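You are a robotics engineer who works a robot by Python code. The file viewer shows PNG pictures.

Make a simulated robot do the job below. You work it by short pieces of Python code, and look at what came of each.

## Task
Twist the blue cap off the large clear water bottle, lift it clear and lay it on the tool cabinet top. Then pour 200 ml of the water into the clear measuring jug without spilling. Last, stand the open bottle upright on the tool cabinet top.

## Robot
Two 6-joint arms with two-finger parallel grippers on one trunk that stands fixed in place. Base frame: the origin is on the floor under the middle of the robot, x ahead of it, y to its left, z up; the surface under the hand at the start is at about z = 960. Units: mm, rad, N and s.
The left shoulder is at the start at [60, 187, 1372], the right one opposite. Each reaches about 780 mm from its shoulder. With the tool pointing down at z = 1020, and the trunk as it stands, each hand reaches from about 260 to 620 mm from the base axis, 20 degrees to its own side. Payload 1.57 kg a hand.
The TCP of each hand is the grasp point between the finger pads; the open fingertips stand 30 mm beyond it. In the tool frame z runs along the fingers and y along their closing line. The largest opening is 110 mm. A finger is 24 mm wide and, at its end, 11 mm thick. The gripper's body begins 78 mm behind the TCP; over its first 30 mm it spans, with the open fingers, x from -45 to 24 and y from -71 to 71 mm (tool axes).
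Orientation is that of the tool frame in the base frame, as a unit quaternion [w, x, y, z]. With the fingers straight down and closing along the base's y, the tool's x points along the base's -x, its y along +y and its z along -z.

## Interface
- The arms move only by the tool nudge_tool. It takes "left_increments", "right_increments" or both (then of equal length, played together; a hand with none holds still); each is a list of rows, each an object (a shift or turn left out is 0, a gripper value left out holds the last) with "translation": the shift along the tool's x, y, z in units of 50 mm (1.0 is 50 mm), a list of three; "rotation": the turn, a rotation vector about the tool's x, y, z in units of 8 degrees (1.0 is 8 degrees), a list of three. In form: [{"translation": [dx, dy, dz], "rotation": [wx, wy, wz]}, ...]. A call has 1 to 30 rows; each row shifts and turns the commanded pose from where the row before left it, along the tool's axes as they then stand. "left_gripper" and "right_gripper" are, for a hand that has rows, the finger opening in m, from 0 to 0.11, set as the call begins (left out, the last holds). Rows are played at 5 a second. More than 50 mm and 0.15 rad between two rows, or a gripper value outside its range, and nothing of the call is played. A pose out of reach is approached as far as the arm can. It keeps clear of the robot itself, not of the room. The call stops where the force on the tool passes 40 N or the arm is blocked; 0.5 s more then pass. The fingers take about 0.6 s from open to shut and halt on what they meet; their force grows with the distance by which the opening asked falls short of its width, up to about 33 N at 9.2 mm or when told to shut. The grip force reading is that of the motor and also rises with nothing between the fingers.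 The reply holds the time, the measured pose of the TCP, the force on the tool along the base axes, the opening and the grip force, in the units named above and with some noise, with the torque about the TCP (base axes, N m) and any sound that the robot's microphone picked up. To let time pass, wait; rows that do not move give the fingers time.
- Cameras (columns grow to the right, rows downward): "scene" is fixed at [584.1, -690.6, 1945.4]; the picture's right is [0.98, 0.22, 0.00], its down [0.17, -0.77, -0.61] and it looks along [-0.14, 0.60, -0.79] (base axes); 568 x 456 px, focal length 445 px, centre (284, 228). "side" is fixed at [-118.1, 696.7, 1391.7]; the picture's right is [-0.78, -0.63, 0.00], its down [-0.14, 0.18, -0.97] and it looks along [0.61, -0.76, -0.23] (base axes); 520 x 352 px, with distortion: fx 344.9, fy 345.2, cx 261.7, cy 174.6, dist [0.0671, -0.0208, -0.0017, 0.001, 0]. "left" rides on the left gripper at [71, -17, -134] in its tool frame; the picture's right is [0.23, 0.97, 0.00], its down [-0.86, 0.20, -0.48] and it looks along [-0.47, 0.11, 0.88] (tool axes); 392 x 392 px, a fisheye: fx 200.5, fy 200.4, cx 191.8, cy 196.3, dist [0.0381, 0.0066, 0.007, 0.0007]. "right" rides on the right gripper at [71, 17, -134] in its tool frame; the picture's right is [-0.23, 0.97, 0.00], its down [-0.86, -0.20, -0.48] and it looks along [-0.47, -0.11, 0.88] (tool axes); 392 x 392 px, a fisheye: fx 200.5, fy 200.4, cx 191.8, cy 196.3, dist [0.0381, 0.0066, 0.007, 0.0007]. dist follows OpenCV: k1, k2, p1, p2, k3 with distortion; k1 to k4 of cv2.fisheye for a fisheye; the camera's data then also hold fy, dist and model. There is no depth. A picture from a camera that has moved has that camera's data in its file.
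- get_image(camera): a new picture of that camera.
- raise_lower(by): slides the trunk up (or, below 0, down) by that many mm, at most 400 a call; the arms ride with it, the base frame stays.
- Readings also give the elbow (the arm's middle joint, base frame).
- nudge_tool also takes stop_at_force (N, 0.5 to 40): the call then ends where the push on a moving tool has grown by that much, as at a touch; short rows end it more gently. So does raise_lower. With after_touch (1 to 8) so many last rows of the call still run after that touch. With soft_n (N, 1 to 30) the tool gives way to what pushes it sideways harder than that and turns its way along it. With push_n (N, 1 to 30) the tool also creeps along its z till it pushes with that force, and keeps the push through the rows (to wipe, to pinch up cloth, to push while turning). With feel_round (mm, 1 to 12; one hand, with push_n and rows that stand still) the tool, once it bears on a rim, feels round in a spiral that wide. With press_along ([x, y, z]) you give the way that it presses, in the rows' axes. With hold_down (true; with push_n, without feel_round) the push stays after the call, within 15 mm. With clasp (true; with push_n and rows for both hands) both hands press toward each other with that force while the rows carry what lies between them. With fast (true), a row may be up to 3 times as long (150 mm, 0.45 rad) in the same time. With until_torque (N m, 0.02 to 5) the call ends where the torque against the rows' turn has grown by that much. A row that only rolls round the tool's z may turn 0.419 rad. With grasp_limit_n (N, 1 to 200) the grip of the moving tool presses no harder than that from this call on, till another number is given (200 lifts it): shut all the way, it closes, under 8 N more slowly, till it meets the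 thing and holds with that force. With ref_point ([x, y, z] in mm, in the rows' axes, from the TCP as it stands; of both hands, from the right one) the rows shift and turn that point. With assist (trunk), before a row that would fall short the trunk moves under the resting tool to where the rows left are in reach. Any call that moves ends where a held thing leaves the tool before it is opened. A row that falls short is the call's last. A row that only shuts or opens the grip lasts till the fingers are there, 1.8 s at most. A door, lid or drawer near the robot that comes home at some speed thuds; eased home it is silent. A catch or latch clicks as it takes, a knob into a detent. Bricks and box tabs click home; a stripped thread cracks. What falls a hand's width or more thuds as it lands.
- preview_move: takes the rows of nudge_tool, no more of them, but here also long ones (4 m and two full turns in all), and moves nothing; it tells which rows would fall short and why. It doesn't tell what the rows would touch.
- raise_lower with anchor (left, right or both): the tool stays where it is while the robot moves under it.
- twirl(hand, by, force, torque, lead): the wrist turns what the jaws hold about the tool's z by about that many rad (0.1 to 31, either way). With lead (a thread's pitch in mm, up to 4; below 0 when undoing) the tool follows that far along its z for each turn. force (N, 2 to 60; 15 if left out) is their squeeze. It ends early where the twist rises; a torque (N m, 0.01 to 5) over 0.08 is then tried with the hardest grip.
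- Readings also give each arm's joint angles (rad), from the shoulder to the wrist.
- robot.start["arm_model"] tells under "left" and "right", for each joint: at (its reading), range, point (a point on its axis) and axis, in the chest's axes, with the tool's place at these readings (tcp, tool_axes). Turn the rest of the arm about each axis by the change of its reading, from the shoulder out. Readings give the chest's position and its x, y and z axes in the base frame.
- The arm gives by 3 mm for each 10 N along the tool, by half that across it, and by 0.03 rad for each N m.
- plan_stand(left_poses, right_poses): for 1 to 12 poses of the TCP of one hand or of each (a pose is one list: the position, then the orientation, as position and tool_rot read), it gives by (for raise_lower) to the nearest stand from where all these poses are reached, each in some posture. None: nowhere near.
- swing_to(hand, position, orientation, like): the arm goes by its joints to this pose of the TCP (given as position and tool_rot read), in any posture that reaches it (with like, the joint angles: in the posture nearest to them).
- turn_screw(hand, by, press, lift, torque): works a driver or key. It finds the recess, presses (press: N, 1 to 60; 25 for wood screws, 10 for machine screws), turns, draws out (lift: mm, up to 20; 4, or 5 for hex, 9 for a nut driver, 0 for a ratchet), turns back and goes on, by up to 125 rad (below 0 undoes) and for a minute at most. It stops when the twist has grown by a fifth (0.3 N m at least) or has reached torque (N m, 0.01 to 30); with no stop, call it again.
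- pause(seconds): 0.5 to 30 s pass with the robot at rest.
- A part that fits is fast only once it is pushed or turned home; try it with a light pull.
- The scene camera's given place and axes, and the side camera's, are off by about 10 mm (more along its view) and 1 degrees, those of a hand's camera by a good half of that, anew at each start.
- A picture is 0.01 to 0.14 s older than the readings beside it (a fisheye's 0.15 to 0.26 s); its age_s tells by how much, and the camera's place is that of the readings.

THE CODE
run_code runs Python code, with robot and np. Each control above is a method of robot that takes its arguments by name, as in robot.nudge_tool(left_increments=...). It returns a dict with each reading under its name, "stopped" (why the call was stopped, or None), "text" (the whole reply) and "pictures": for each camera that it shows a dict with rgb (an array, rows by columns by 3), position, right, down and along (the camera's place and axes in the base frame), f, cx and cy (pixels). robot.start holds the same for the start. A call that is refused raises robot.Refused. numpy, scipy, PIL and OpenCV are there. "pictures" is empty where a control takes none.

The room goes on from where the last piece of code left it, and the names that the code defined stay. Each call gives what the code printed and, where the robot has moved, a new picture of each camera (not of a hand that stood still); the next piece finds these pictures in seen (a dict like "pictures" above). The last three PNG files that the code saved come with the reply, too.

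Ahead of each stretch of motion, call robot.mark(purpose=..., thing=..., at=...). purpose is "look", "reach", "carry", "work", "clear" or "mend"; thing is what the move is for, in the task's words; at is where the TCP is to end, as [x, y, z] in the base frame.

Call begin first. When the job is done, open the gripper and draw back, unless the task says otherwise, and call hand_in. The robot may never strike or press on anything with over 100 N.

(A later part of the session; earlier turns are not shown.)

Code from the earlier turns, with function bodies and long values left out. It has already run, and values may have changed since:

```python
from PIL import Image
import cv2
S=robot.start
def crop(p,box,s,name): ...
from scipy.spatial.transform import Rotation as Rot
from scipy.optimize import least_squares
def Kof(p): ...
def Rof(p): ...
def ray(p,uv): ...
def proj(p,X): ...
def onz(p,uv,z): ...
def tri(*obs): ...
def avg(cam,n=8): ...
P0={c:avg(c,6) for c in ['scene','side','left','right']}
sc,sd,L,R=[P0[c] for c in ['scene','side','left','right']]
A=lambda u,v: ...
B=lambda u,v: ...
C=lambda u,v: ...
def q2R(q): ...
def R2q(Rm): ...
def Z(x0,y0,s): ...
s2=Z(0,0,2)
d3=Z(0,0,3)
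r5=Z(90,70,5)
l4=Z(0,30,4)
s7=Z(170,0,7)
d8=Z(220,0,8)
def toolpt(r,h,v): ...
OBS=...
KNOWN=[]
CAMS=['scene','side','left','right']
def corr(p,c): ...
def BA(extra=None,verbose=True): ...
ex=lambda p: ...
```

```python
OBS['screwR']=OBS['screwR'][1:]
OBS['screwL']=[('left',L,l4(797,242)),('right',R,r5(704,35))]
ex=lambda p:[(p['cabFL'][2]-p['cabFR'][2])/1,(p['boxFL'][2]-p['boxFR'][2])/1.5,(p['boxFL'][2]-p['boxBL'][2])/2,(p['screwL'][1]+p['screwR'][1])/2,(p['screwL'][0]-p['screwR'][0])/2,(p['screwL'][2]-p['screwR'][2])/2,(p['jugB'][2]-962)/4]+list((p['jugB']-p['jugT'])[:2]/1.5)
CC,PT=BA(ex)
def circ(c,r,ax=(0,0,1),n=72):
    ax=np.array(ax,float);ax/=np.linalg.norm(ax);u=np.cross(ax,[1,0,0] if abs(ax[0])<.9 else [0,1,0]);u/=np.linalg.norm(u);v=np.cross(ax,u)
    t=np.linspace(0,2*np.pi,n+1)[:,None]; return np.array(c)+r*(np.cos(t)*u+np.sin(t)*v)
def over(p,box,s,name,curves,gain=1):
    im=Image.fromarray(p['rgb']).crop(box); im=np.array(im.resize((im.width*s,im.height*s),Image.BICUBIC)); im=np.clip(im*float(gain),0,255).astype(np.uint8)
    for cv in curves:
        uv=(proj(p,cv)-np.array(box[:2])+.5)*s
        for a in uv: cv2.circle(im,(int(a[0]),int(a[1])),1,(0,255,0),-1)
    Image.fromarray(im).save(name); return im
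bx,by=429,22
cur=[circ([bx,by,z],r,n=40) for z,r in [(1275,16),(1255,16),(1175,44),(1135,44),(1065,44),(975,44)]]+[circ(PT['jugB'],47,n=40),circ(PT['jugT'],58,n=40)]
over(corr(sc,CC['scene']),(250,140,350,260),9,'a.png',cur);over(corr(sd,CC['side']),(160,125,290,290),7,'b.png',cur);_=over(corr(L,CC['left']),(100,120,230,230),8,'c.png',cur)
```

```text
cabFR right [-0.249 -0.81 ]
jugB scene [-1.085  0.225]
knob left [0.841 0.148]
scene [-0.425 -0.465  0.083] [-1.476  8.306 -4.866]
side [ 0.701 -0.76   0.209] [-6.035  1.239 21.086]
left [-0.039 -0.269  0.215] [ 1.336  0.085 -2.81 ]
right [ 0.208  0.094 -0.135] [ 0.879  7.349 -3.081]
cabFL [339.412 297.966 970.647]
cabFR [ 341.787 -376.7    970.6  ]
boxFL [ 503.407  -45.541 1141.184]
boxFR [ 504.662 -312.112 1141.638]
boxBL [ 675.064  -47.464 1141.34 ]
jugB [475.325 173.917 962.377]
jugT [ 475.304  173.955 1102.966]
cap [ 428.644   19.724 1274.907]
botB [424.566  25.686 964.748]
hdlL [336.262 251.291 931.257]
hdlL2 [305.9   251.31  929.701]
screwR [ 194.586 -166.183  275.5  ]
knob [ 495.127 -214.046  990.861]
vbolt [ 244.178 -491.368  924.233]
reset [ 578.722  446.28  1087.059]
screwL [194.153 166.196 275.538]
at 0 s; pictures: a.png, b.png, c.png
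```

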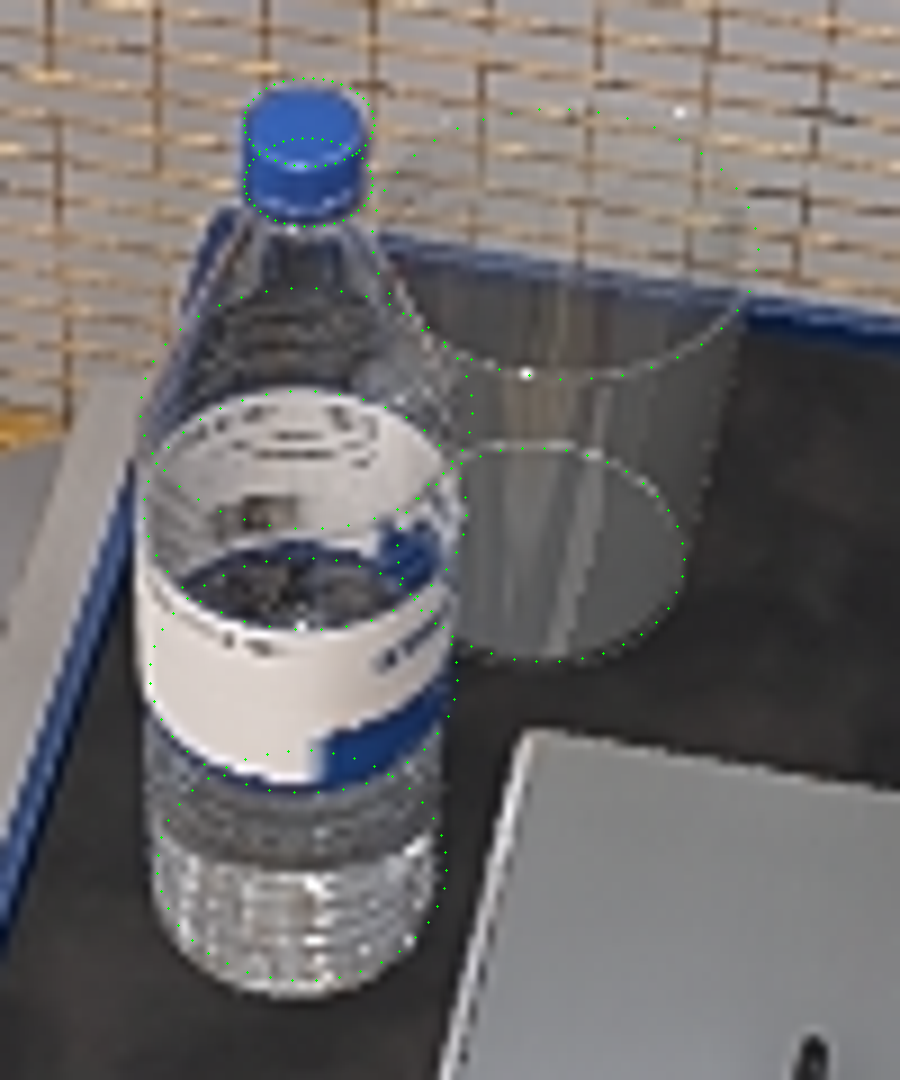

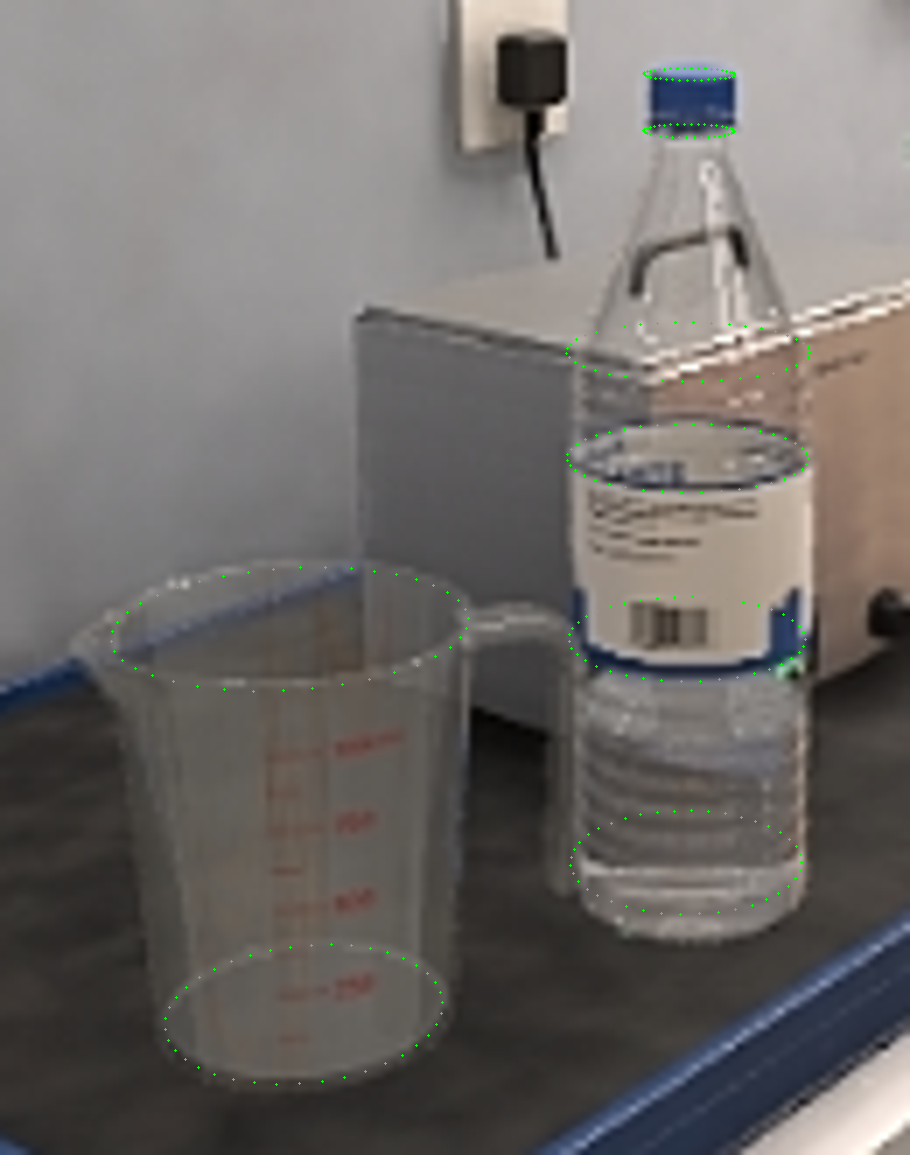

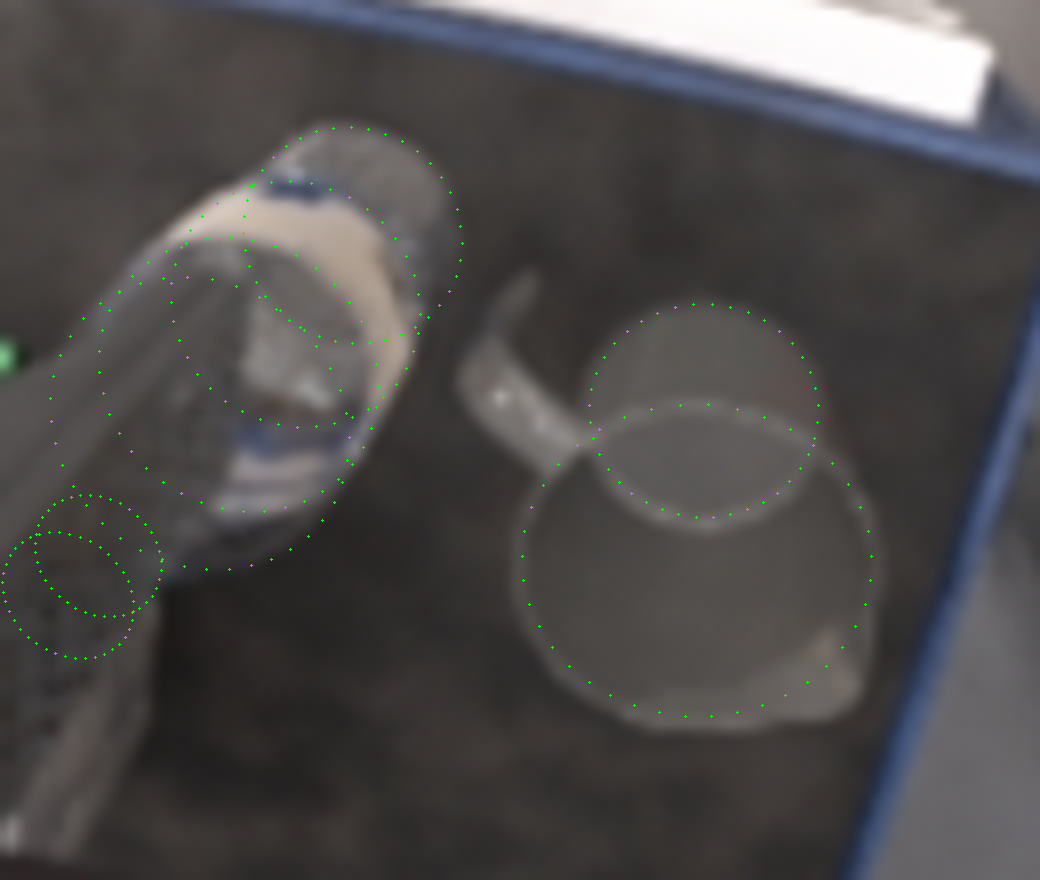

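```python
scC,sdC,LC,RC=[corr(P0[c],CC[c]) for c in CAMS]
l8=Z(100,120,8);d7=Z(160,125,7)
print('handle bend',tri((LC,l8(482,365)),(sdC,d7(565,630))),'low',tri((LC,l8(525,280)),(sdC,d7(562,890))),'top',tri((LC,l8(520,410)),(sdC,d7(515,612))))
print('spout',tri((LC,l8(852,700)),(sdC,d7(72,645))))
print('plate light',tri((scC,s2(363,266)),(LC,l4(724,46))))
print('plate corner R top',tri((scC,s2(270,408)),(RC,(122,47))), 'bottom',tri((scC,s2(280,450)),(RC,(131,55))))
print('plate left',tri((sdC,d3(990,635)),(LC,l4(915,105))))
print('panel corner',tri((scC,s2(728,297)),(sdC,d3(285,780)),(LC,l4(935,783))))
r=robot.get_image(camera='side');print(r.keys());print(r['text'])
AM=S['arm_model']
def fk(h,q,cz,full=False):
    m=AM[h];Rm=np.eye(3);t=np.zeros(3);pts=[]
    for i in range(7):
        p=np.array(m['point'][i]);pts.append(Rm@p+t+[.4,.3,cz])
        if i==2: continue
        Ri=Rot.from_rotvec(np.array(m['axis'][i])*(q[i]-m['at'][i])).as_matrix()
        t=t+Rm@(p-Ri@p);Rm=Rm@Ri
    P=Rm@np.array(m['tcp'])+t+[.4,.3,cz];T=Rm@np.array(m['tool_axes']).T
    return (P,T,pts) if full else (P,T)
IDX=[0,1,3,4,5,6]
def ik(h,P,T,cz,q0):
    def f(x):
        q=np.zeros(7);q[IDX]=x;p,t=fk(h,q,cz);return np.r_[(p-P)/200,Rot.from_matrix(t@T.T).as_rotvec()]
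    s=least_squares(f,np.array(q0)[IDX],method='lm');q=np.zeros(7);q[IDX]=s.x
    rg=np.array(AM[h]['range'])[IDX];mg=np.minimum(s.x-rg[:,0],rg[:,1]-s.x)
    return q,mg.min(),np.linalg.norm(s.fun)
print(fk('left',S['left_joint angles'],1370.9))
```

```text
handle bend (array([ 427.144,   91.433, 1088.31 ]), [0.6, 0.6]) low (array([427.124,  93.832, 990.957]), [0.8, 0.8]) top (array([ 436.247,  106.884, 1097.195]), [0.6, 0.6])
spout (array([ 509.89 ,  236.458, 1106.649]), [0.7, 0.7])
plate light (array([ 152.853,   91.756, 1224.973]), [0.4, 0.4])
plate corner R top (array([ 156.212, -176.256, 1257.896]), [3.3, 3.3]) bottom (array([ 154.707, -181.277, 1194.038]), [1.3, 1.3])
plate left (array([ 148.415,  177.585, 1185.528]), [0.6, 0.6])
panel corner (array([ 604.158,  365.983, 1026.922]), [0.6, 2.6, 2.2])
dict_keys(['stopped', 'text', 'taken', 'pictures'])
taken
(array([ 311.105,  145.982, 1441.722]), array([[-1.   , -0.002, -0.   ],
       [-0.002,  1.   ,  0.   ],
       [ 0.   ,  0.   , -1.   ]]))
at 0 s; pictures: none, as the robot has not moved
```

```python
rad=np.radians
BOT=np.array([427.5,21.]);JUG=np.array([475.5,174.]);LIPZ=1272.
def Rz(a): return Rot.from_rotvec([0,0,rad(a)]).as_matrix()
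def Rg(psi,th):
    z=np.array([np.cos(rad(th)),0,-np.sin(rad(th))]);y=np.array([0,1.,0]);return Rz(psi)@np.stack([np.cross(y,z),y,z],1)
def pourpose(th,phi,al,M,zg,back=5,rho=0):
    # M: mouth centre ; returns TCP pose
    Rb=Rz(phi-90)@Rot.from_rotvec([-rad(al),0,0]).as_matrix()@Rz(rho)
    return np.array(M)+Rb@np.array([-back,0,zg-LIPZ]),Rb@Rg(0,th)
res=[]
for cz in [1371,1320,1270,1220]:
  for th in [15,22,30]:
    for phi in [45,55,65,75]:
      d=np.array([np.cos(rad(phi)),np.sin(rad(phi))]);M=np.r_[JUG-22*d,1155]
      P,T=pourpose(th,phi,95,M,1118)
      q,m,e=ik('left',P,T,cz,[0.2,1.0,0,2.2,-2.0,1.5,0]);
      q2,m2,e2=ik('left',P,T,cz,[0.2,1.0,0,2.2,2.0,1.5,0])
      if m2>m:q,m=q2,m2
      w=P-243*T[:,2]
      print(cz,th,phi,'pour',q[IDX].round(2),round(m,2),w.round(),'elbow',fk('left',q,cz,1)[2][3].round())
```

```text
1371 15 45 pour [ 0.43  1.37  2.32  1.64  1.64 -2.04] 0.25 [ 226.  264. 1163.] elbow [ 321.  307. 1394.]
1371 15 55 pour [ 0.2   1.42  2.39  1.96  1.89 -2.1 ] 0.12 [ 214.  219. 1163.] elbow [ 342.  245. 1381.]
1371 15 65 pour [-0.1   1.44  2.41  2.4   2.15 -1.94] -0.14 [ 211.  173. 1163.] elbow [ 346.  160. 1377.]
1371 15 75 pour [-0.37  1.4   2.37  2.95  2.22 -1.6 ] -0.21 [ 215.  127. 1163.] elbow [ 328.   83. 1386.]
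1371 22 45 pour [ 0.43  1.34  2.22  1.53  1.59 -1.92] 0.34 [ 253.  277. 1160.] elbow [ 319.  308. 1403.]
1371 22 55 pour [ 0.27  1.38  2.31  1.82  1.76 -2.02] 0.25 [ 238.  237. 1160.] elbow [ 337.  264. 1393.]
1371 22 65 pour [ 0.04  1.4   2.35  2.17  1.98 -1.98] 0.03 [ 231.  195. 1160.] elbow [ 347.  199. 1386.]
1371 22 75 pour [-0.21  1.4   2.34  2.62  2.13 -1.77] -0.12 [ 231.  152. 1160.] elbow [ 341.  129. 1388.]
1371 30 45 pour [ 0.42  1.33  2.1   1.41  1.57 -1.78] 0.44 [ 285.  288. 1158.] elbow [ 320.  304. 1408.]
1371 30 55 pour [ 0.31  1.35  2.2   1.68  1.66 -1.9 ] 0.34 [ 268.  253. 1158.] elbow [ 333.  273. 1402.]
1371 30 65 pour [ 0.14  1.37  2.26  1.97  1.82 -1.94] 0.18 [ 257.  216. 1158.] elbow [ 344.  228. 1396.]
1371 30 75 pour [-0.05  1.38  2.27  2.33  1.98 -1.86] 0.02 [ 253.  177. 1158.] elbow [ 346.  172. 1394.]
1320 15 45 pour [ 0.43  1.18  2.47  1.64  1.64 -2.  ] 0.09 [ 226.  264. 1163.] elbow [ 312.  303. 1398.]
1320 15 55 pour [ 0.2   1.23  2.55  1.97  1.88 -2.07] 0.02 [ 214.  219. 1163.] elbow [ 335.  244. 1385.]
1320 15 65 pour [-0.1   1.24  2.57  2.41  2.13 -1.91] -0.12 [ 211.  173. 1163.] elbow [ 340.  161. 1381.]
1320 15 75 pour [-0.37  1.21  2.53  2.96  2.18 -1.59] -0.17 [ 215.  127. 1163.] elbow [ 320.   86. 1390.]
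1320 22 45 pour [ 0.43  1.15  2.37  1.53  1.59 -1.87] 0.2 [ 253.  277. 1160.] elbow [ 309.  303. 1406.]
1320 22 55 pour [ 0.27  1.19  2.46  1.83  1.75 -1.98] 0.11 [ 238.  237. 1160.] elbow [ 327.  261. 1397.]
1320 22 65 pour [ 0.04  1.21  2.5   2.18  1.96 -1.95] 0.05 [ 231.  195. 1160.] elbow [ 339.  199. 1390.]
1320 22 75 pour [-0.21  1.2   2.49  2.63  2.1  -1.75] -0.09 [ 231.  152. 1160.] elbow [ 333.  131. 1392.]
1320 30 45 pour [ 0.42  1.14  2.24  1.41  1.58 -1.73] 0.32 [ 285.  288. 1158.] elbow [ 310.  299. 1410.]
1320 30 55 pour [ 0.31  1.16  2.34  1.68  1.66 -1.85] 0.22 [ 268.  253. 1158.] elbow [ 322.  270. 1405.]
1320 30 65 pour [ 0.14  1.18  2.41  1.98  1.81 -1.9 ] 0.16 [ 257.  216. 1158.] elbow [ 334.  227. 1399.]
1320 30 75 pour [-0.05  1.18  2.43  2.34  1.95 -1.83] 0.05 [ 253.  177. 1158.] elbow [ 337.  173. 1397.]
1270 15 45 pour [ 0.43  0.96  2.59  1.65  1.63 -1.9 ] -0.03 [ 226.  264. 1163.] elbow [ 290.  293. 1406.]
1270 15 55 pour [ 0.2   1.01  2.68  1.99  1.84 -1.98] -0.11 [ 214.  219. 1163.] elbow [ 314.  239. 1395.]
1270 15 65 pour [-0.1   1.02  2.7   2.45  2.06 -1.84] -0.14 [ 211.  173. 1163.] elbow [ 320.  163. 1392.]
1270 15 75 pour [-0.37  0.99  2.65  2.97  2.09 -1.57] -0.11 [ 215.  127. 1163.] elbow [ 299.   94. 1400.]
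1270 22 45 pour [ 0.43  0.94  2.48  1.53  1.59 -1.77] 0.08 [ 253.  277. 1160.] elbow [ 288.  293. 1411.]
1270 22 55 pour [ 0.27  0.97  2.58  1.84  1.72 -1.88] -0.02 [ 238.  237. 1160.] elbow [ 305.  255. 1404.]
1270 22 65 pour [ 0.04  0.99  2.63  2.21  1.91 -1.87] -0.06 [ 231.  195. 1160.] elbow [ 317.  198. 1399.]
1270 22 75 pour [-0.21  0.99  2.62  2.65  2.02 -1.7 ] -0.05 [ 231.  152. 1160.] elbow [ 311.  135. 1400.]
1270 30 45 pour [ 0.42  0.94  2.35  1.41  1.59 -1.64] 0.22 [ 285.  288. 1158.] elbow [ 289.  290. 1411.]
1270 30 55 pour [ 0.31  0.95  2.46  1.69  1.65 -1.76] 0.11 [ 268.  253. 1158.] elbow [ 300.  263. 1409.]
1270 30 65 pour [ 0.14  0.97  2.53  2.    1.77 -1.81] 0.04 [ 257.  216. 1158.] elbow [ 311.  224. 1405.]
1270 30 75 pour [-0.05  0.97  2.55  2.36  1.89 -1.76] 0.02 [ 253.  177. 1158.] elbow [ 314.  174. 1404.]
1220 15 45 pour [ 0.43  0.71  2.68  1.66  1.62 -1.73] -0.11 [ 226.  264. 1163.] elbow [ 253.  276. 1415.]
1220 15 55 pour [ 0.2   0.74  2.77  2.03  1.76 -1.81] -0.21 [ 214.  219. 1163.] elbow [ 272.  231. 1409.]
1220 15 65 pour [-0.1   0.75  2.8   2.5   1.92 -1.72] -0.23 [ 211.  173. 1163.] elbow [ 278.  167. 1407.]
1220 15 75 pour [-0.37  0.73  2.74  2.98  1.91 -1.54] -0.17 [ 215.  127. 1163.] elbow [ 260.  109. 1412.]
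1220 22 45 pour [ 0.43  0.72  2.56  1.54  1.6  -1.62] 0.01 [ 253.  277. 1160.] elbow [ 253.  277. 1414.]
1220 22 55 pour [ 0.27  0.72  2.67  1.86  1.68 -1.73] -0.1 [ 238.  237. 1160.] elbow [ 267.  244. 1412.]
1220 22 65 pour [ 0.04  0.73  2.72  2.25  1.8  -1.73] -0.15 [ 231.  195. 1160.] elbow [ 276.  196. 1410.]
1220 22 75 pour [-0.21  0.73  2.7   2.68  1.87 -1.62] -0.14 [ 231.  152. 1160.] elbow [ 271.  143. 1411.]
1220 30 45 pour [ 0.42  0.74  2.42  1.41  1.61 -1.51] 0.14 [ 285.  288. 1158.] elbow [ 258.  276. 1410.]
1220 30 55 pour [ 0.31  0.73  2.53  1.7   1.63 -1.61] 0.03 [ 268.  253. 1158.] elbow [ 265.  252. 1411.]
1220 30 65 pour [ 0.14  0.73  2.61  2.03  1.7  -1.67] -0.04 [ 257.  216. 1158.] elbow [ 273.  218. 1411.]
1220 30 75 pour [-0.05  0.73  2.63  2.39  1.78 -1.64] -0.06 [ 253.  177. 1158.] elbow [ 276.  176. 1410.]
at 0 s; pictures: none, as the robot has not moved
```

```python
for cz in [1371,1320]:
  for th in [20,30,35]:
    for psi in [-35,-45,-55,-65]:
      T=Rg(psi,th);P=np.r_[BOT-5*np.array([np.cos(rad(psi)),np.sin(rad(psi))]),1118]
      q,m,e=ik('left',P,T,cz,[0.,1.2,0,2.2,2.2,1.3,-2.5])
      print(cz,th,psi,q[IDX].round(2),round(m,2),(P-243*T[:,2]).round())
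for z in [1283,1330]:
    print(ik('right',np.r_[BOT,z],q2R([0,0,1,0]),1371,S['right_joint angles']))
print(ik('right',np.r_[410,-150,993],q2R([0,0,1,0]),1371,S['right_joint angles']))
crop(sc,(130,0,250,90),9,'a.png')
```

```text
1371 20 -35 [-0.18  1.24  2.45  2.74  1.72 -3.36] -0.36 [ 236.  155. 1201.]
1371 20 -45 [-0.01  1.2   2.38  2.42  1.54 -3.44] -0.44 [ 262.  186. 1201.]
1371 20 -55 [ 0.1   1.17  2.26  2.15  1.38 -3.4 ] -0.4 [ 294.  212. 1201.]
1371 20 -65 [ 0.17  1.16  2.12  1.89  1.26 -3.29] -0.28 [ 329.  232. 1201.]
1371 30 -35 [-0.22  1.05  2.5   2.8   1.43 -3.29] -0.29 [ 251.  145. 1240.]
1371 30 -45 [-0.07  1.03  2.43  2.51  1.3  -3.36] -0.36 [ 275.  173. 1240.]
1371 30 -55 [ 0.04  1.02  2.32  2.22  1.16 -3.32] -0.32 [ 304.  197. 1240.]
1371 30 -65 [ 0.1   1.02  2.19  1.94  1.07 -3.21] -0.21 [ 336.  216. 1240.]
1371 35 -35 [-0.24  0.97  2.5   2.83  1.26 -3.26] -0.26 [ 260.  138. 1257.]
1371 35 -45 [-0.1   0.95  2.43  2.54  1.15 -3.31] -0.31 [ 283.  165. 1257.]
1371 35 -55 [ 0.    0.95  2.33  2.25  1.04 -3.27] -0.27 [ 310.  188. 1257.]
1371 35 -65 [ 0.07  0.95  2.2   1.95  0.97 -3.16] -0.16 [ 341.  206. 1257.]
1320 20 -35 [-0.18  1.02  2.58  2.74  1.64 -3.33] -0.32 [ 236.  155. 1201.]
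1320 20 -45 [-0.01  0.99  2.5   2.42  1.48 -3.39] -0.38 [ 262.  186. 1201.]
1320 20 -55 [ 0.1   0.97  2.38  2.13  1.33 -3.33] -0.33 [ 294.  212. 1201.]
1320 20 -65 [ 0.17  0.97  2.23  1.86  1.24 -3.2 ] -0.2 [ 329.  232. 1201.]
1320 30 -35 [-0.22  0.82  2.59  2.79  1.3  -3.25] -0.25 [ 251.  145. 1240.]
1320 30 -45 [-0.07  0.81  2.52  2.48  1.19 -3.28] -0.27 [ 275.  173. 1240.]
1320 30 -55 [ 0.04  0.81  2.41  2.18  1.09 -3.21] -0.21 [ 304.  197. 1240.]
1320 30 -65 [ 0.1   0.83  2.27  1.88  1.03 -3.09] -0.09 [ 336.  216. 1240.]
1320 35 -35 [-0.24  0.73  2.58  2.81  1.12 -3.21] -0.21 [ 260.  138. 1257.]
1320 35 -45 [-0.1   0.73  2.51  2.49  1.04 -3.21] -0.21 [ 283.  165. 1257.]
1320 35 -55 [ 0.    0.74  2.4   2.18  0.96 -3.14] -0.14 [ 310.  188. 1257.]
1320 35 -65 [ 0.07  0.76  2.27  1.87  0.92 -3.02] -0.01 [ 341.  206. 1257.]
(array([-0.515,  0.555,  0.   ,  1.43 , -0.   ,  1.157,  0.515]), np.float64(0.8506154389394038), np.float64(3.987684648522731e-16))
(array([-0.515,  0.519,  0.   ,  1.303, -0.   ,  1.32 ,  0.515]), np.float64(0.686664861255516), np.float64(1.3784616586493518e-15))
(array([-0.106,  1.085,  0.   ,  1.853, -0.   ,  0.204,  0.106]), np.float64(0.7130903502213932), np.float64(6.05839331651513e-16))
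at 0 s; pictures: a.png
```

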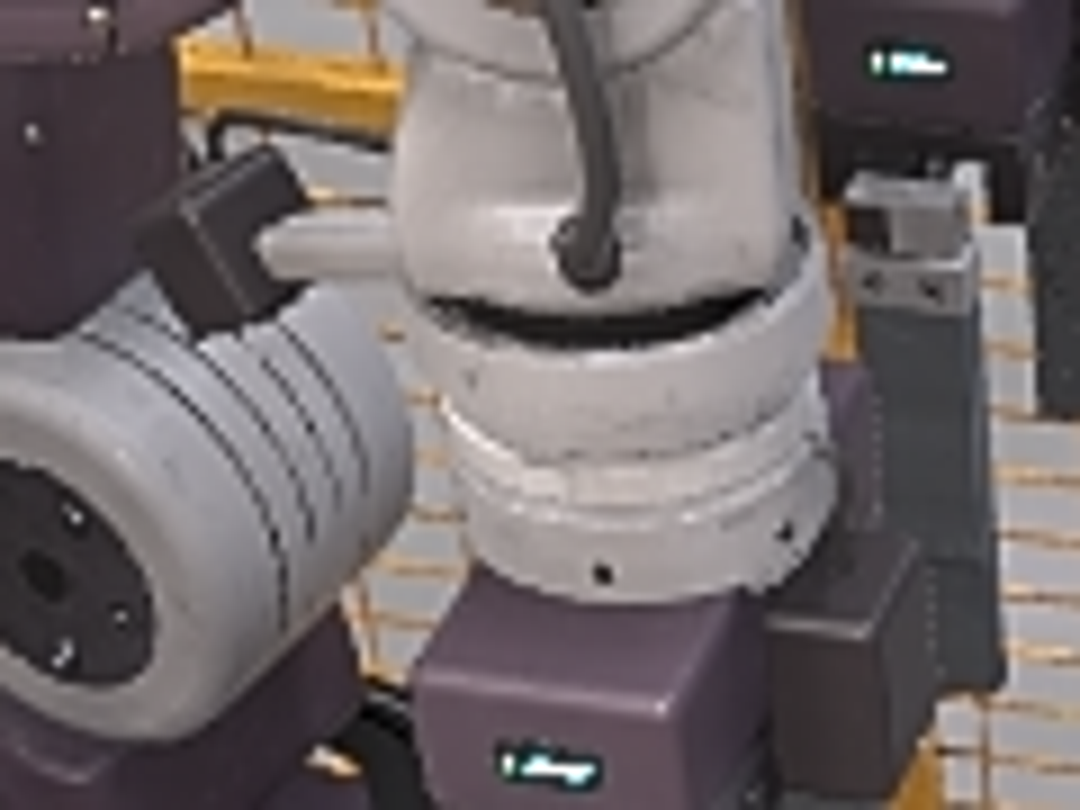

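```python
from scipy.spatial.transform import Slerp
FL=np.diag([-1.,-1,1])
PSI,TH,ZG,BACK=-60,28,1116,6
def hv(a): return np.array([np.cos(rad(a)),np.sin(rad(a)),0])
RG=Rg(PSI,TH)@FL
def pose(r,h): return np.array(r[h+'_position'],float),q2R(r[h+'_tool_rot'])
def rows(poses):
    out=[]
    for (p0,R0),(p1,R1) in zip(poses[:-1],poses[1:]):
        out.append({'translation':[float(v) for v in R0.T@(p1-p0)/50],'rotation':[float(v) for v in Rot.from_matrix(R0.T@R1).as_rotvec()/rad(8)]})
    return out
def ease(n,a=.25):
    t=(np.arange(n)+.5)/n;v=np.minimum(1,np.minimum(t,1-t)/a);return np.r_[0,np.cumsum(v)/v.sum()].clip(0,1)
def bez(ctrl,s):
    c=[np.array(x,float) for x in ctrl]
    while len(c)>1:c=[(1-s)*a+s*b for a,b in zip(c[:-1],c[1:])]
    return c[0]
def path(a,b,n,via=()):
    w=Rot.from_matrix(a[1].T@b[1]).as_rotvec()
    return [(bez([a[0],*via,b[0]],s),a[1]@Rot.from_rotvec(w*s).as_matrix()) for s in ease(n)]
def chk(h,ps,q,cz=1371,every=2):
    for i,(P,T) in enumerate(ps):
        q,m,e=ik(h,P,T,cz,q)
        if i%every==0 or i==len(ps)-1: print(i,P.round(),q[IDX].round(2),round(m,2),'wrist',(P-243*T[:,2]).round())
    return q
st=S
PRE=np.r_[BOT,1190]-42*hv(PSI)
ps=path(pose(st,'left'),(PRE,RG),22,via=[[385,85,1330]])
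chk('left',ps,S['left_joint angles'])
print(robot.preview_move(left_increments=rows(ps))['text'])
GR=np.r_[BOT,ZG]-BACK*hv(PSI)
ps2=path(ps[-1],(GR,RG),6)
Pp,Tp=pourpose(TH,60,97,np.r_[JUG,1150]-22*hv(60),ZG,BACK)
ps3=path(ps2[-1],(Pp,Tp@FL),8)
print(robot.preview_move(left_increments=rows(ps[::2]+ps2[2::2]+ps3[1:]))['text'])
```

```text
0 [ 312.  147. 1442.] [-0.16 -0.11  1.71 -0.    1.54  0.16] 0.21 wrist [ 312.  146. 1685.]
2 [ 315.  144. 1437.] [-0.15 -0.09  1.71  0.02  1.53  0.19] 0.23 wrist [ 318.  150. 1680.]
4 [ 324.  136. 1422.] [-0.1  -0.03  1.71  0.1   1.5   0.25] 0.28 wrist [ 336.  160. 1664.]
6 [ 339.  124. 1397.] [-0.02  0.05  1.75  0.24  1.43  0.35] 0.36 wrist [ 359.  181. 1632.]
8 [ 353.  111. 1368.] [0.05 0.12 1.82 0.4  1.34 0.43] 0.44 wrist [ 374.  204. 1591.]
10 [ 366.   99. 1338.] [0.12 0.2  1.91 0.57 1.23 0.47] 0.51 wrist [ 380.  225. 1546.]
12 [ 378.   88. 1308.] [0.17 0.27 2.02 0.77 1.11 0.46] 0.54 wrist [ 375.  242. 1496.]
14 [ 388.   78. 1276.] [0.21 0.37 2.14 1.02 1.02 0.39] 0.42 wrist [ 362.  253. 1443.]
16 [ 396.   70. 1244.] [0.24 0.48 2.26 1.33 0.97 0.25] 0.3 wrist [ 341.  257. 1390.]
18 [ 402.   62. 1214.] [0.24 0.62 2.36 1.64 1.   0.08] 0.21 wrist [ 319.  252. 1342.]
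20 [ 406.   59. 1196.] [ 0.23  0.72  2.4   1.82  1.06 -0.01] 0.16 wrist [ 304.  246. 1313.]
22 [ 406.   57. 1190.] [ 0.23  0.76  2.42  1.88  1.09 -0.03] 0.15 wrist [ 299.  243. 1304.]
every row is in reach
every row is in reach
at 0 s; pictures: scene, side
```

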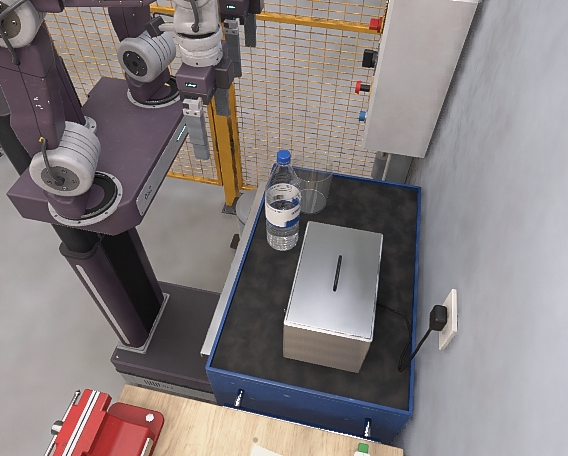

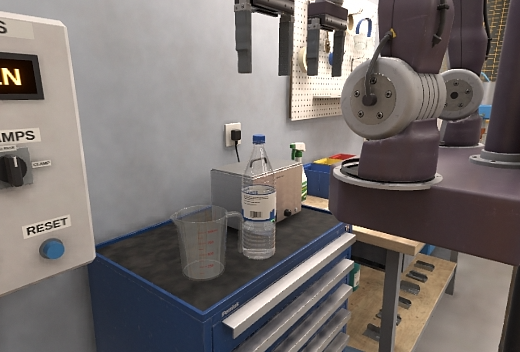

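```python
def boxpts(x,y,z,st=6):
    g=[np.linspace(a,b,max(2,int((b-a)/st)+1)) for a,b in (x,y,z)];return np.array(np.meshgrid(*g)).reshape(3,-1).T
def gripcloud(h,w=110):
    cy=-17 if h=='left' else 17;a=w/2
    return np.vstack([boxpts((-12,12),(a,a+11),(0,30)),boxpts((-12,12),(-a-11,-a),(0,30)),boxpts((-13,13),(a,a+18),(-80,0)),boxpts((-13,13),(-a-18,-a),(-80,0)),
      boxpts((-26,26),(-72,72),(-115,-78)),boxpts((-47,-24),(-35,35),(-115,-78)),boxpts((-38,38),(-38,38),(-243,-115),10),boxpts((55,98),(cy-15,cy+15),(-165,-126))])
PROF=np.array([(0,40),(10,44),(200,44),(220,42),(245,32),(270,21),(288,14),(294,15.5),(315,15.5)],float)
zz=np.linspace(0,315,106);PR=np.c_[np.interp(zz,*PROF.T),zz]
def dbottle(X,c=None):
    c=BOT if c is None else c
    r=np.linalg.norm(X[:,:2]-c,axis=1);z=X[:,2]-960
    return np.min(np.hypot(np.maximum(r[:,None]-PR[:,0],0),z[:,None]-PR[:,1]))
JP=np.vstack([circ([*JUG,z],50+11*(z-960)/144) for z in np.linspace(960,1104,20)]+[np.array([np.r_[JUG,z]-r*hv(60)+l*hv(150) for r,z in [(62,1098),(70,1101),(80,1102),(90,1099),(100,1090),(102,1070),(102,1050),(100,1020),(100,990)] for l in(-9,0,9)]),[[510,236,1107]]])
from scipy.spatial import cKDTree
JT=cKDTree(JP)
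G=gripcloud('left')
for P,T in ps[8::1]+ps2[1:]:
    X=P+G@T.T;print(P.round(),round(dbottle(X),1),round(JT.query(X)[0].min(),1))
```

```text
[ 353.  111. 1368.] 84.5 234.6
[ 360.  105. 1353.] 69.6 220.7
[ 366.   99. 1338.] 55.2 207.9
[ 372.   94. 1323.] 41.1 196.3
[ 378.   88. 1308.] 28.7 184.2
[ 383.   83. 1292.] 17.9 171.2
[ 388.   78. 1276.] 10.1 159.5
[ 392.   74. 1260.] 15.7 149.0
[ 396.   70. 1244.] 21.5 132.0
[ 400.   66. 1228.] 20.7 114.6
[ 402.   62. 1214.] 18.0 100.2
[ 404.   60. 1204.] 15.4 89.0
[ 406.   59. 1196.] 14.5 80.4
[ 406.   58. 1192.] 14.6 75.3
[ 406.   57. 1190.] 14.5 73.6
[ 408.   55. 1185.] 13.5 70.3
[ 412.   48. 1169.] 11.2 58.1
[ 416.   42. 1153.] 11.0 47.4
[ 419.   35. 1137.] 11.0 35.9
[ 423.   28. 1121.] 11.0 25.8
[ 424.   26. 1116.] 11.0 24.1
at 0 s; pictures: none, as the robot has not moved
```

```python
ps=path(pose(st,'left'),(PRE,RG),22,via=[[388,108,1320]])
cl=[round(dbottle(P+G@T.T),1) for P,T in ps[8:]];print(cl)
assert min(cl)>13
print(robot.preview_move(left_increments=rows(ps))['text'])
robot.mark(purpose='reach',thing='large clear water bottle',at=[float(v) for v in GR])
st=robot.nudge_tool(left_increments=rows(ps),left_gripper=0.11)
print(st['text'])
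def err(st,h,tg):
    P,T=pose(st,h);return P-tg[0],np.degrees(Rot.from_matrix(T@tg[1].T).as_rotvec())
print(err(st,'left',ps[-1]))
```

```text
[np.float64(83.3), np.float64(68.6), np.float64(55.1), np.float64(43.4), np.float64(32.0), np.float64(21.3), np.float64(18.9), np.float64(23.3), np.float64(25.9), np.float64(23.6), np.float64(20.3), np.float64(16.9), np.float64(15.2), np.float64(14.7), np.float64(14.5)]
every row is in reach
time: 5.7
left_position: [406.7, 56.7, 1190.3]
left_tool_rot: [0.258, 0.743, -0.427, 0.446]
left_force: [-0.4, -0.5, -0.3]
left_ft_torque: [-0.01, -0.02, -0.02]
left_grip_width: 110.0
left_finger_force: 0.0
left_joint angles: [0.225, 0.754, 0.0, 2.423, 1.887, 1.093, -0.037]
left_elbow: [274.7, 236.3, 1556.5]
right_position: [326.5, -109.3, 1446.3]
right_tool_rot: [-0.001, 0.0, 1.0, 0.0]
right_force: [0.2, -0.2, 1.3]
right_ft_torque: [-0.01, -0.02, 0.01]
right_grip_width: 110.0
right_finger_force: 0.0
right_joint angles: [-0.284, -0.028, 0.0, 1.607, 0.0, 1.564, 0.284]
right_elbow: [83.1, -179.7, 1659.2]
left joints allow a turn about the tool's z of: [2.967, -2.967]
trunk travel left (down, up): [-900.0, 90.0]
chest position: [1.3, 0.1, 1371.5]
chest axes: [[1.0, 0.0, -0.0008], [0.0, 1.0, -0.0002], [0.0008, 0.0002, 1.0]]
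(array([ 0.2  , -0.673,  0.3  ]), array([-0.1  ,  0.108,  0.142]))
at 6 s; pictures: scene, left, side
```

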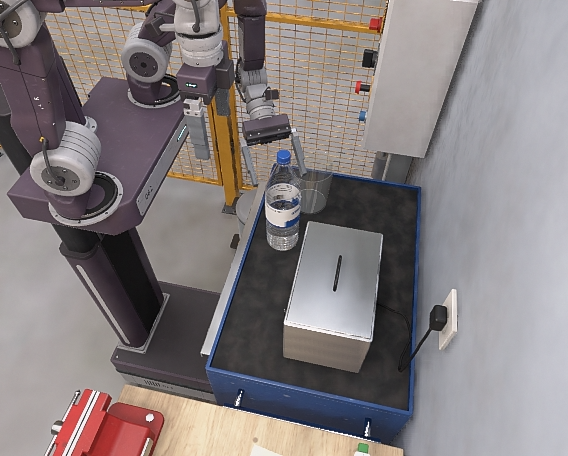

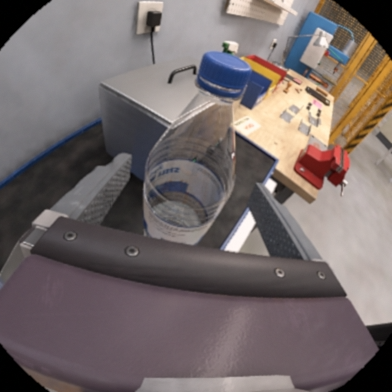

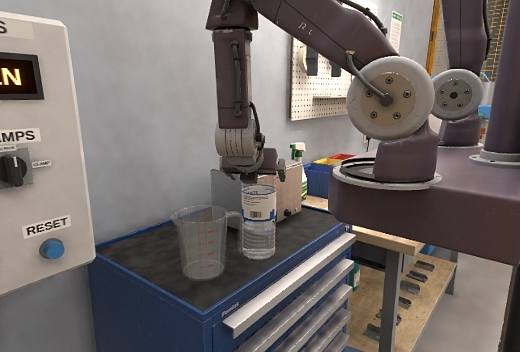

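```python
P1={c:avg(c,4) for c in ['scene','side','left']};st1=st
L1=corr(P1['left'],CC['left'])
def fing(st,h,w=110):
    return [np.array([toolpt(st,h,[x,s*w/2,z]) for x,z in [(12,z) for z in range(-60,31,3)]+[(x,30) for x in range(12,-13,-3)]+[(-12,z) for z in range(-60,31,3)]]) for s in(1,-1)]
cur=[circ([*BOT,z],r,n=60) for z,r in [(1275,15),(1255,15),(1135,44),(1065,44)]]+fing(st,'left')+[np.array([PT[k] for k in ['cabFR','boxFL','boxBL','boxFR']])]
_=over(L1,(70,30,320,260),4,'a.png',cur)
_=over(corr(P1['scene'],CC['scene']),(225,90,345,220),8,'b.png',cur)
```

```text
at 6 s; pictures: a.png, b.png
```

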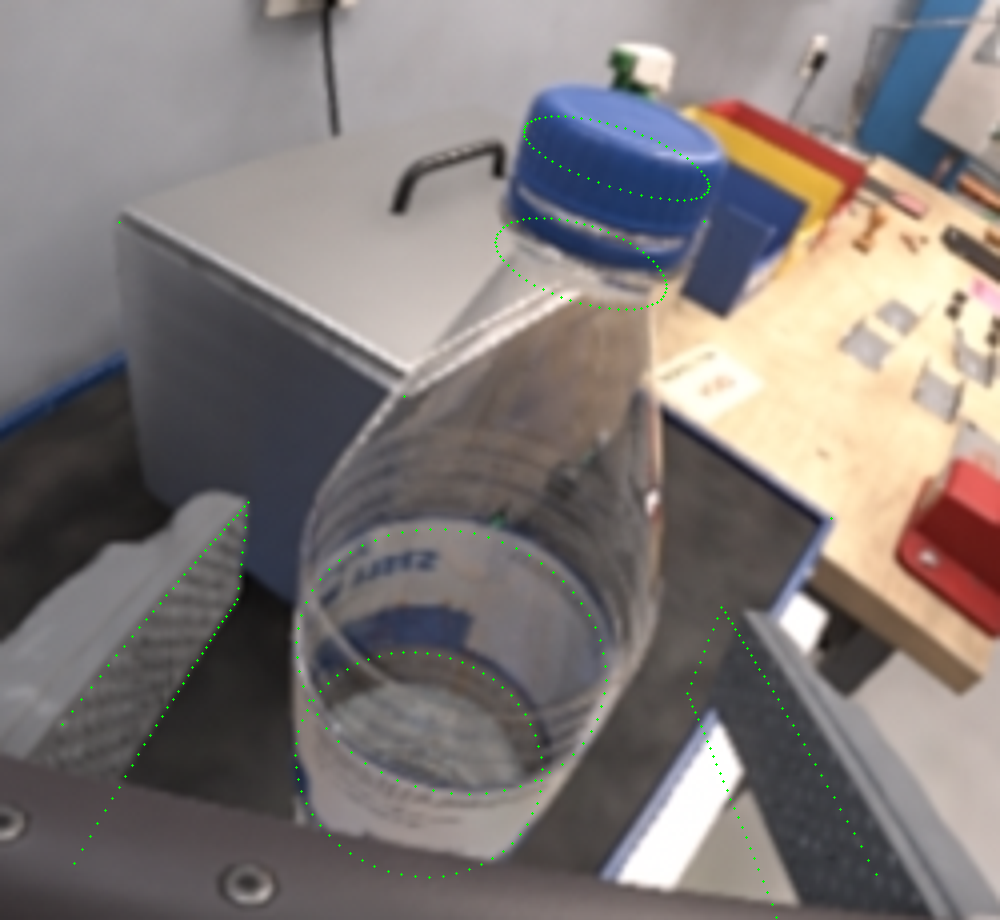

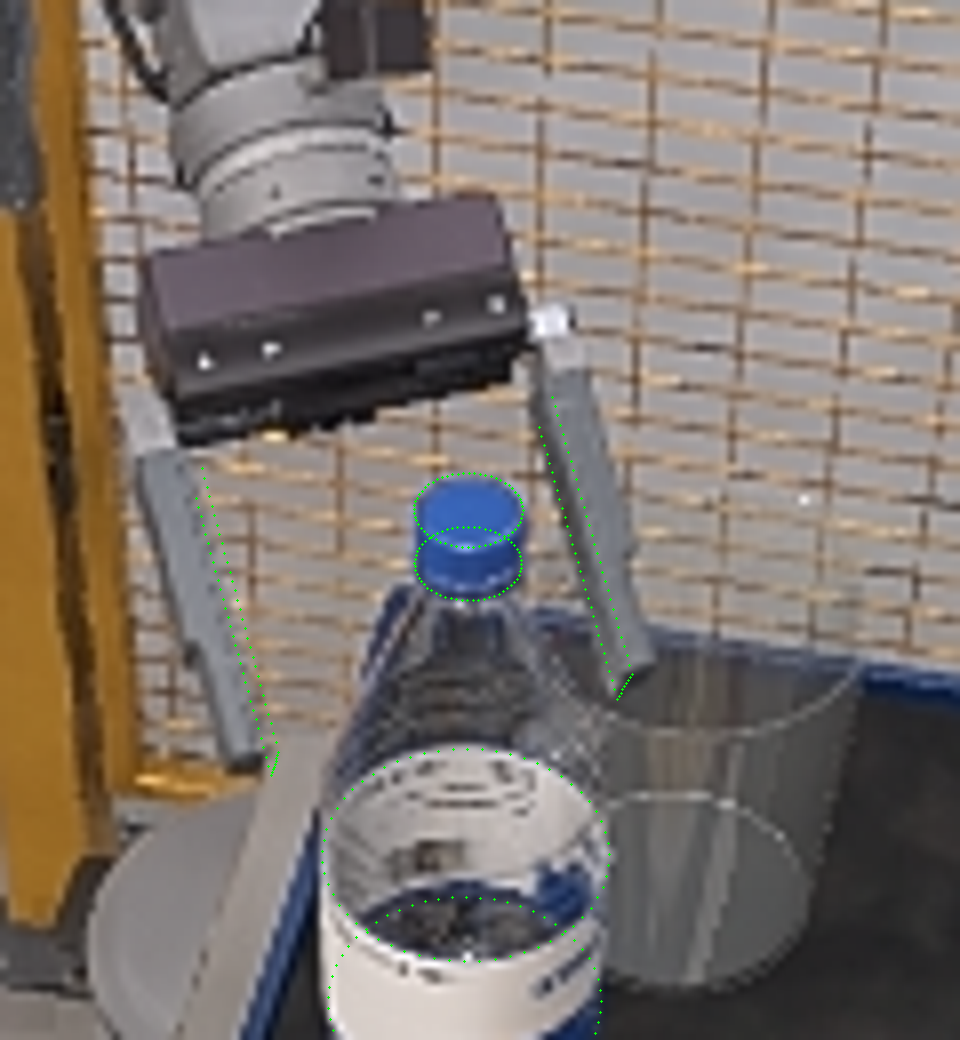

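```python
l1=Z(70,30,4);s8=Z(225,90,8);Lr=P1['left']
OBS['cap'].append(('left',Lr,l1(627,124)))
OBS['cabFR'].append(('left',Lr,l1(831,519)));OBS['boxBL'].append(('left',Lr,l1(118,216)))
c0=proj(L1,[*BOT,1135])[0]+np.array([7,-5])/4
OBS['lab']=[('left',Lr,tuple(c0)),('scene',sc,tuple(proj(scC,[*BOT,1135])[0]+[-.4,-.2])),('side',sd,tuple(proj(sdC,[429,22,1135])[0]+[.4,0]))]
KNOWN+=[('left',Lr,l1(247,500),toolpt(st,'left',[12,-55,30])),('left',Lr,l1(745,613),toolpt(st,'left',[12,55,30])),('left',Lr,l1(240,597),toolpt(st,'left',[-12,-55,30])),('left',Lr,l1(713,704),toolpt(st,'left',[-12,55,30])),
 ('scene',sc,s8(622,686),toolpt(st,'left',[0,-55,30])),('scene',sc,s8(263,765),toolpt(st,'left',[0,55,30]))]
ex2=lambda p:ex(p)+list((p['cap']-p['lab'])[:2]/.7)
CC,PT=BA(ex2)
```

```text
cabFL right [-1.008 -0.418]
cabFR scene [ 0.826 -0.105]
cabFR right [-0.153 -0.832]
boxBL scene [-0.817  0.539]
jugB scene [-1.528  0.361]
jugT left [0.114 0.973]
known scene [ 311.6   201.76 1412.31] [ 0.31  -0.822]
known left [ 375.26     1.297 1186.967] [-0.547 -0.845]
known left [ 464.689   66.24  1165.495] [-0.367  1.154]
known left [ 369.563   11.004 1165.77 ] [-1.704 -1.189]
known scene [ 372.412    6.151 1176.369] [ 0.844 -0.457]
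scene [-0.156 -0.712  0.254] [-4.23   3.884 -4.225]
side [ 0.73  -0.669  0.191] [-5.102  0.606 21.991]
left [-0.009 -0.233  0.221] [-1.197 -1.106  4.802]
right [ 0.265  0.069 -0.141] [1.215 7.31  2.153]
cabFL [342.463 295.422 968.194]
cabFR [ 344.737 -375.62   967.813]
boxFL [ 504.662  -45.741 1140.666]
boxFR [ 505.7   -310.771 1140.583]
boxBL [ 675.63   -47.548 1140.973]
jugB [477.006 172.267 961.695]
jugT [ 476.973  172.135 1102.518]
cap [ 430.545   19.997 1274.798]
botB [426.811  24.818 964.16 ]
hdlL [339.    248.864 929.332]
hdlL2 [308.661 248.836 927.72 ]
screwR [ 199.108 -164.369  285.346]
knob [ 495.955 -213.079  991.062]
vbolt [ 246.399 -490.938  920.679]
reset [ 580.932  445.439 1086.533]
screwL [198.673 163.989 285.343]
lab [ 429.692   19.856 1135.526]
at 6 s; pictures: none, as the robot has not moved
```

```python
BOT=np.array([430.,20.]);JUG=np.array([477.,172.2])
L1=corr(P1['left'],CC['left']);scC,sdC,LC,RC=[corr(P0[c],CC[c]) for c in CAMS]
cur=[circ([430.4,20,z],r,n=80) for z,r in [(1274,15.3),(1261,15.3),(1255,15.3),(1252,16.5)]]
_=over(L1,(180,40,270,130),10,'a.png',cur)
def sil(p,c,prof):
    v=np.r_[c,0]-p['position'];v[2]=0;v/=np.linalg.norm(v);u=np.array([-v[1],v[0],0])
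    return [np.array([np.r_[c,960+z]+s*r*u for r,z in prof]) for s in(1,-1)]
_=over(sdC,(225,128,295,205),13,'b.png',sil(sdC,BOT,PR))
_=over(sdC,(225,195,295,270),13,'c.png',sil(sdC,BOT,PR)+[circ([*BOT,1045],43,n=40)],1.3)
```

```text
at 6 s; pictures: a.png, b.png, c.png
```

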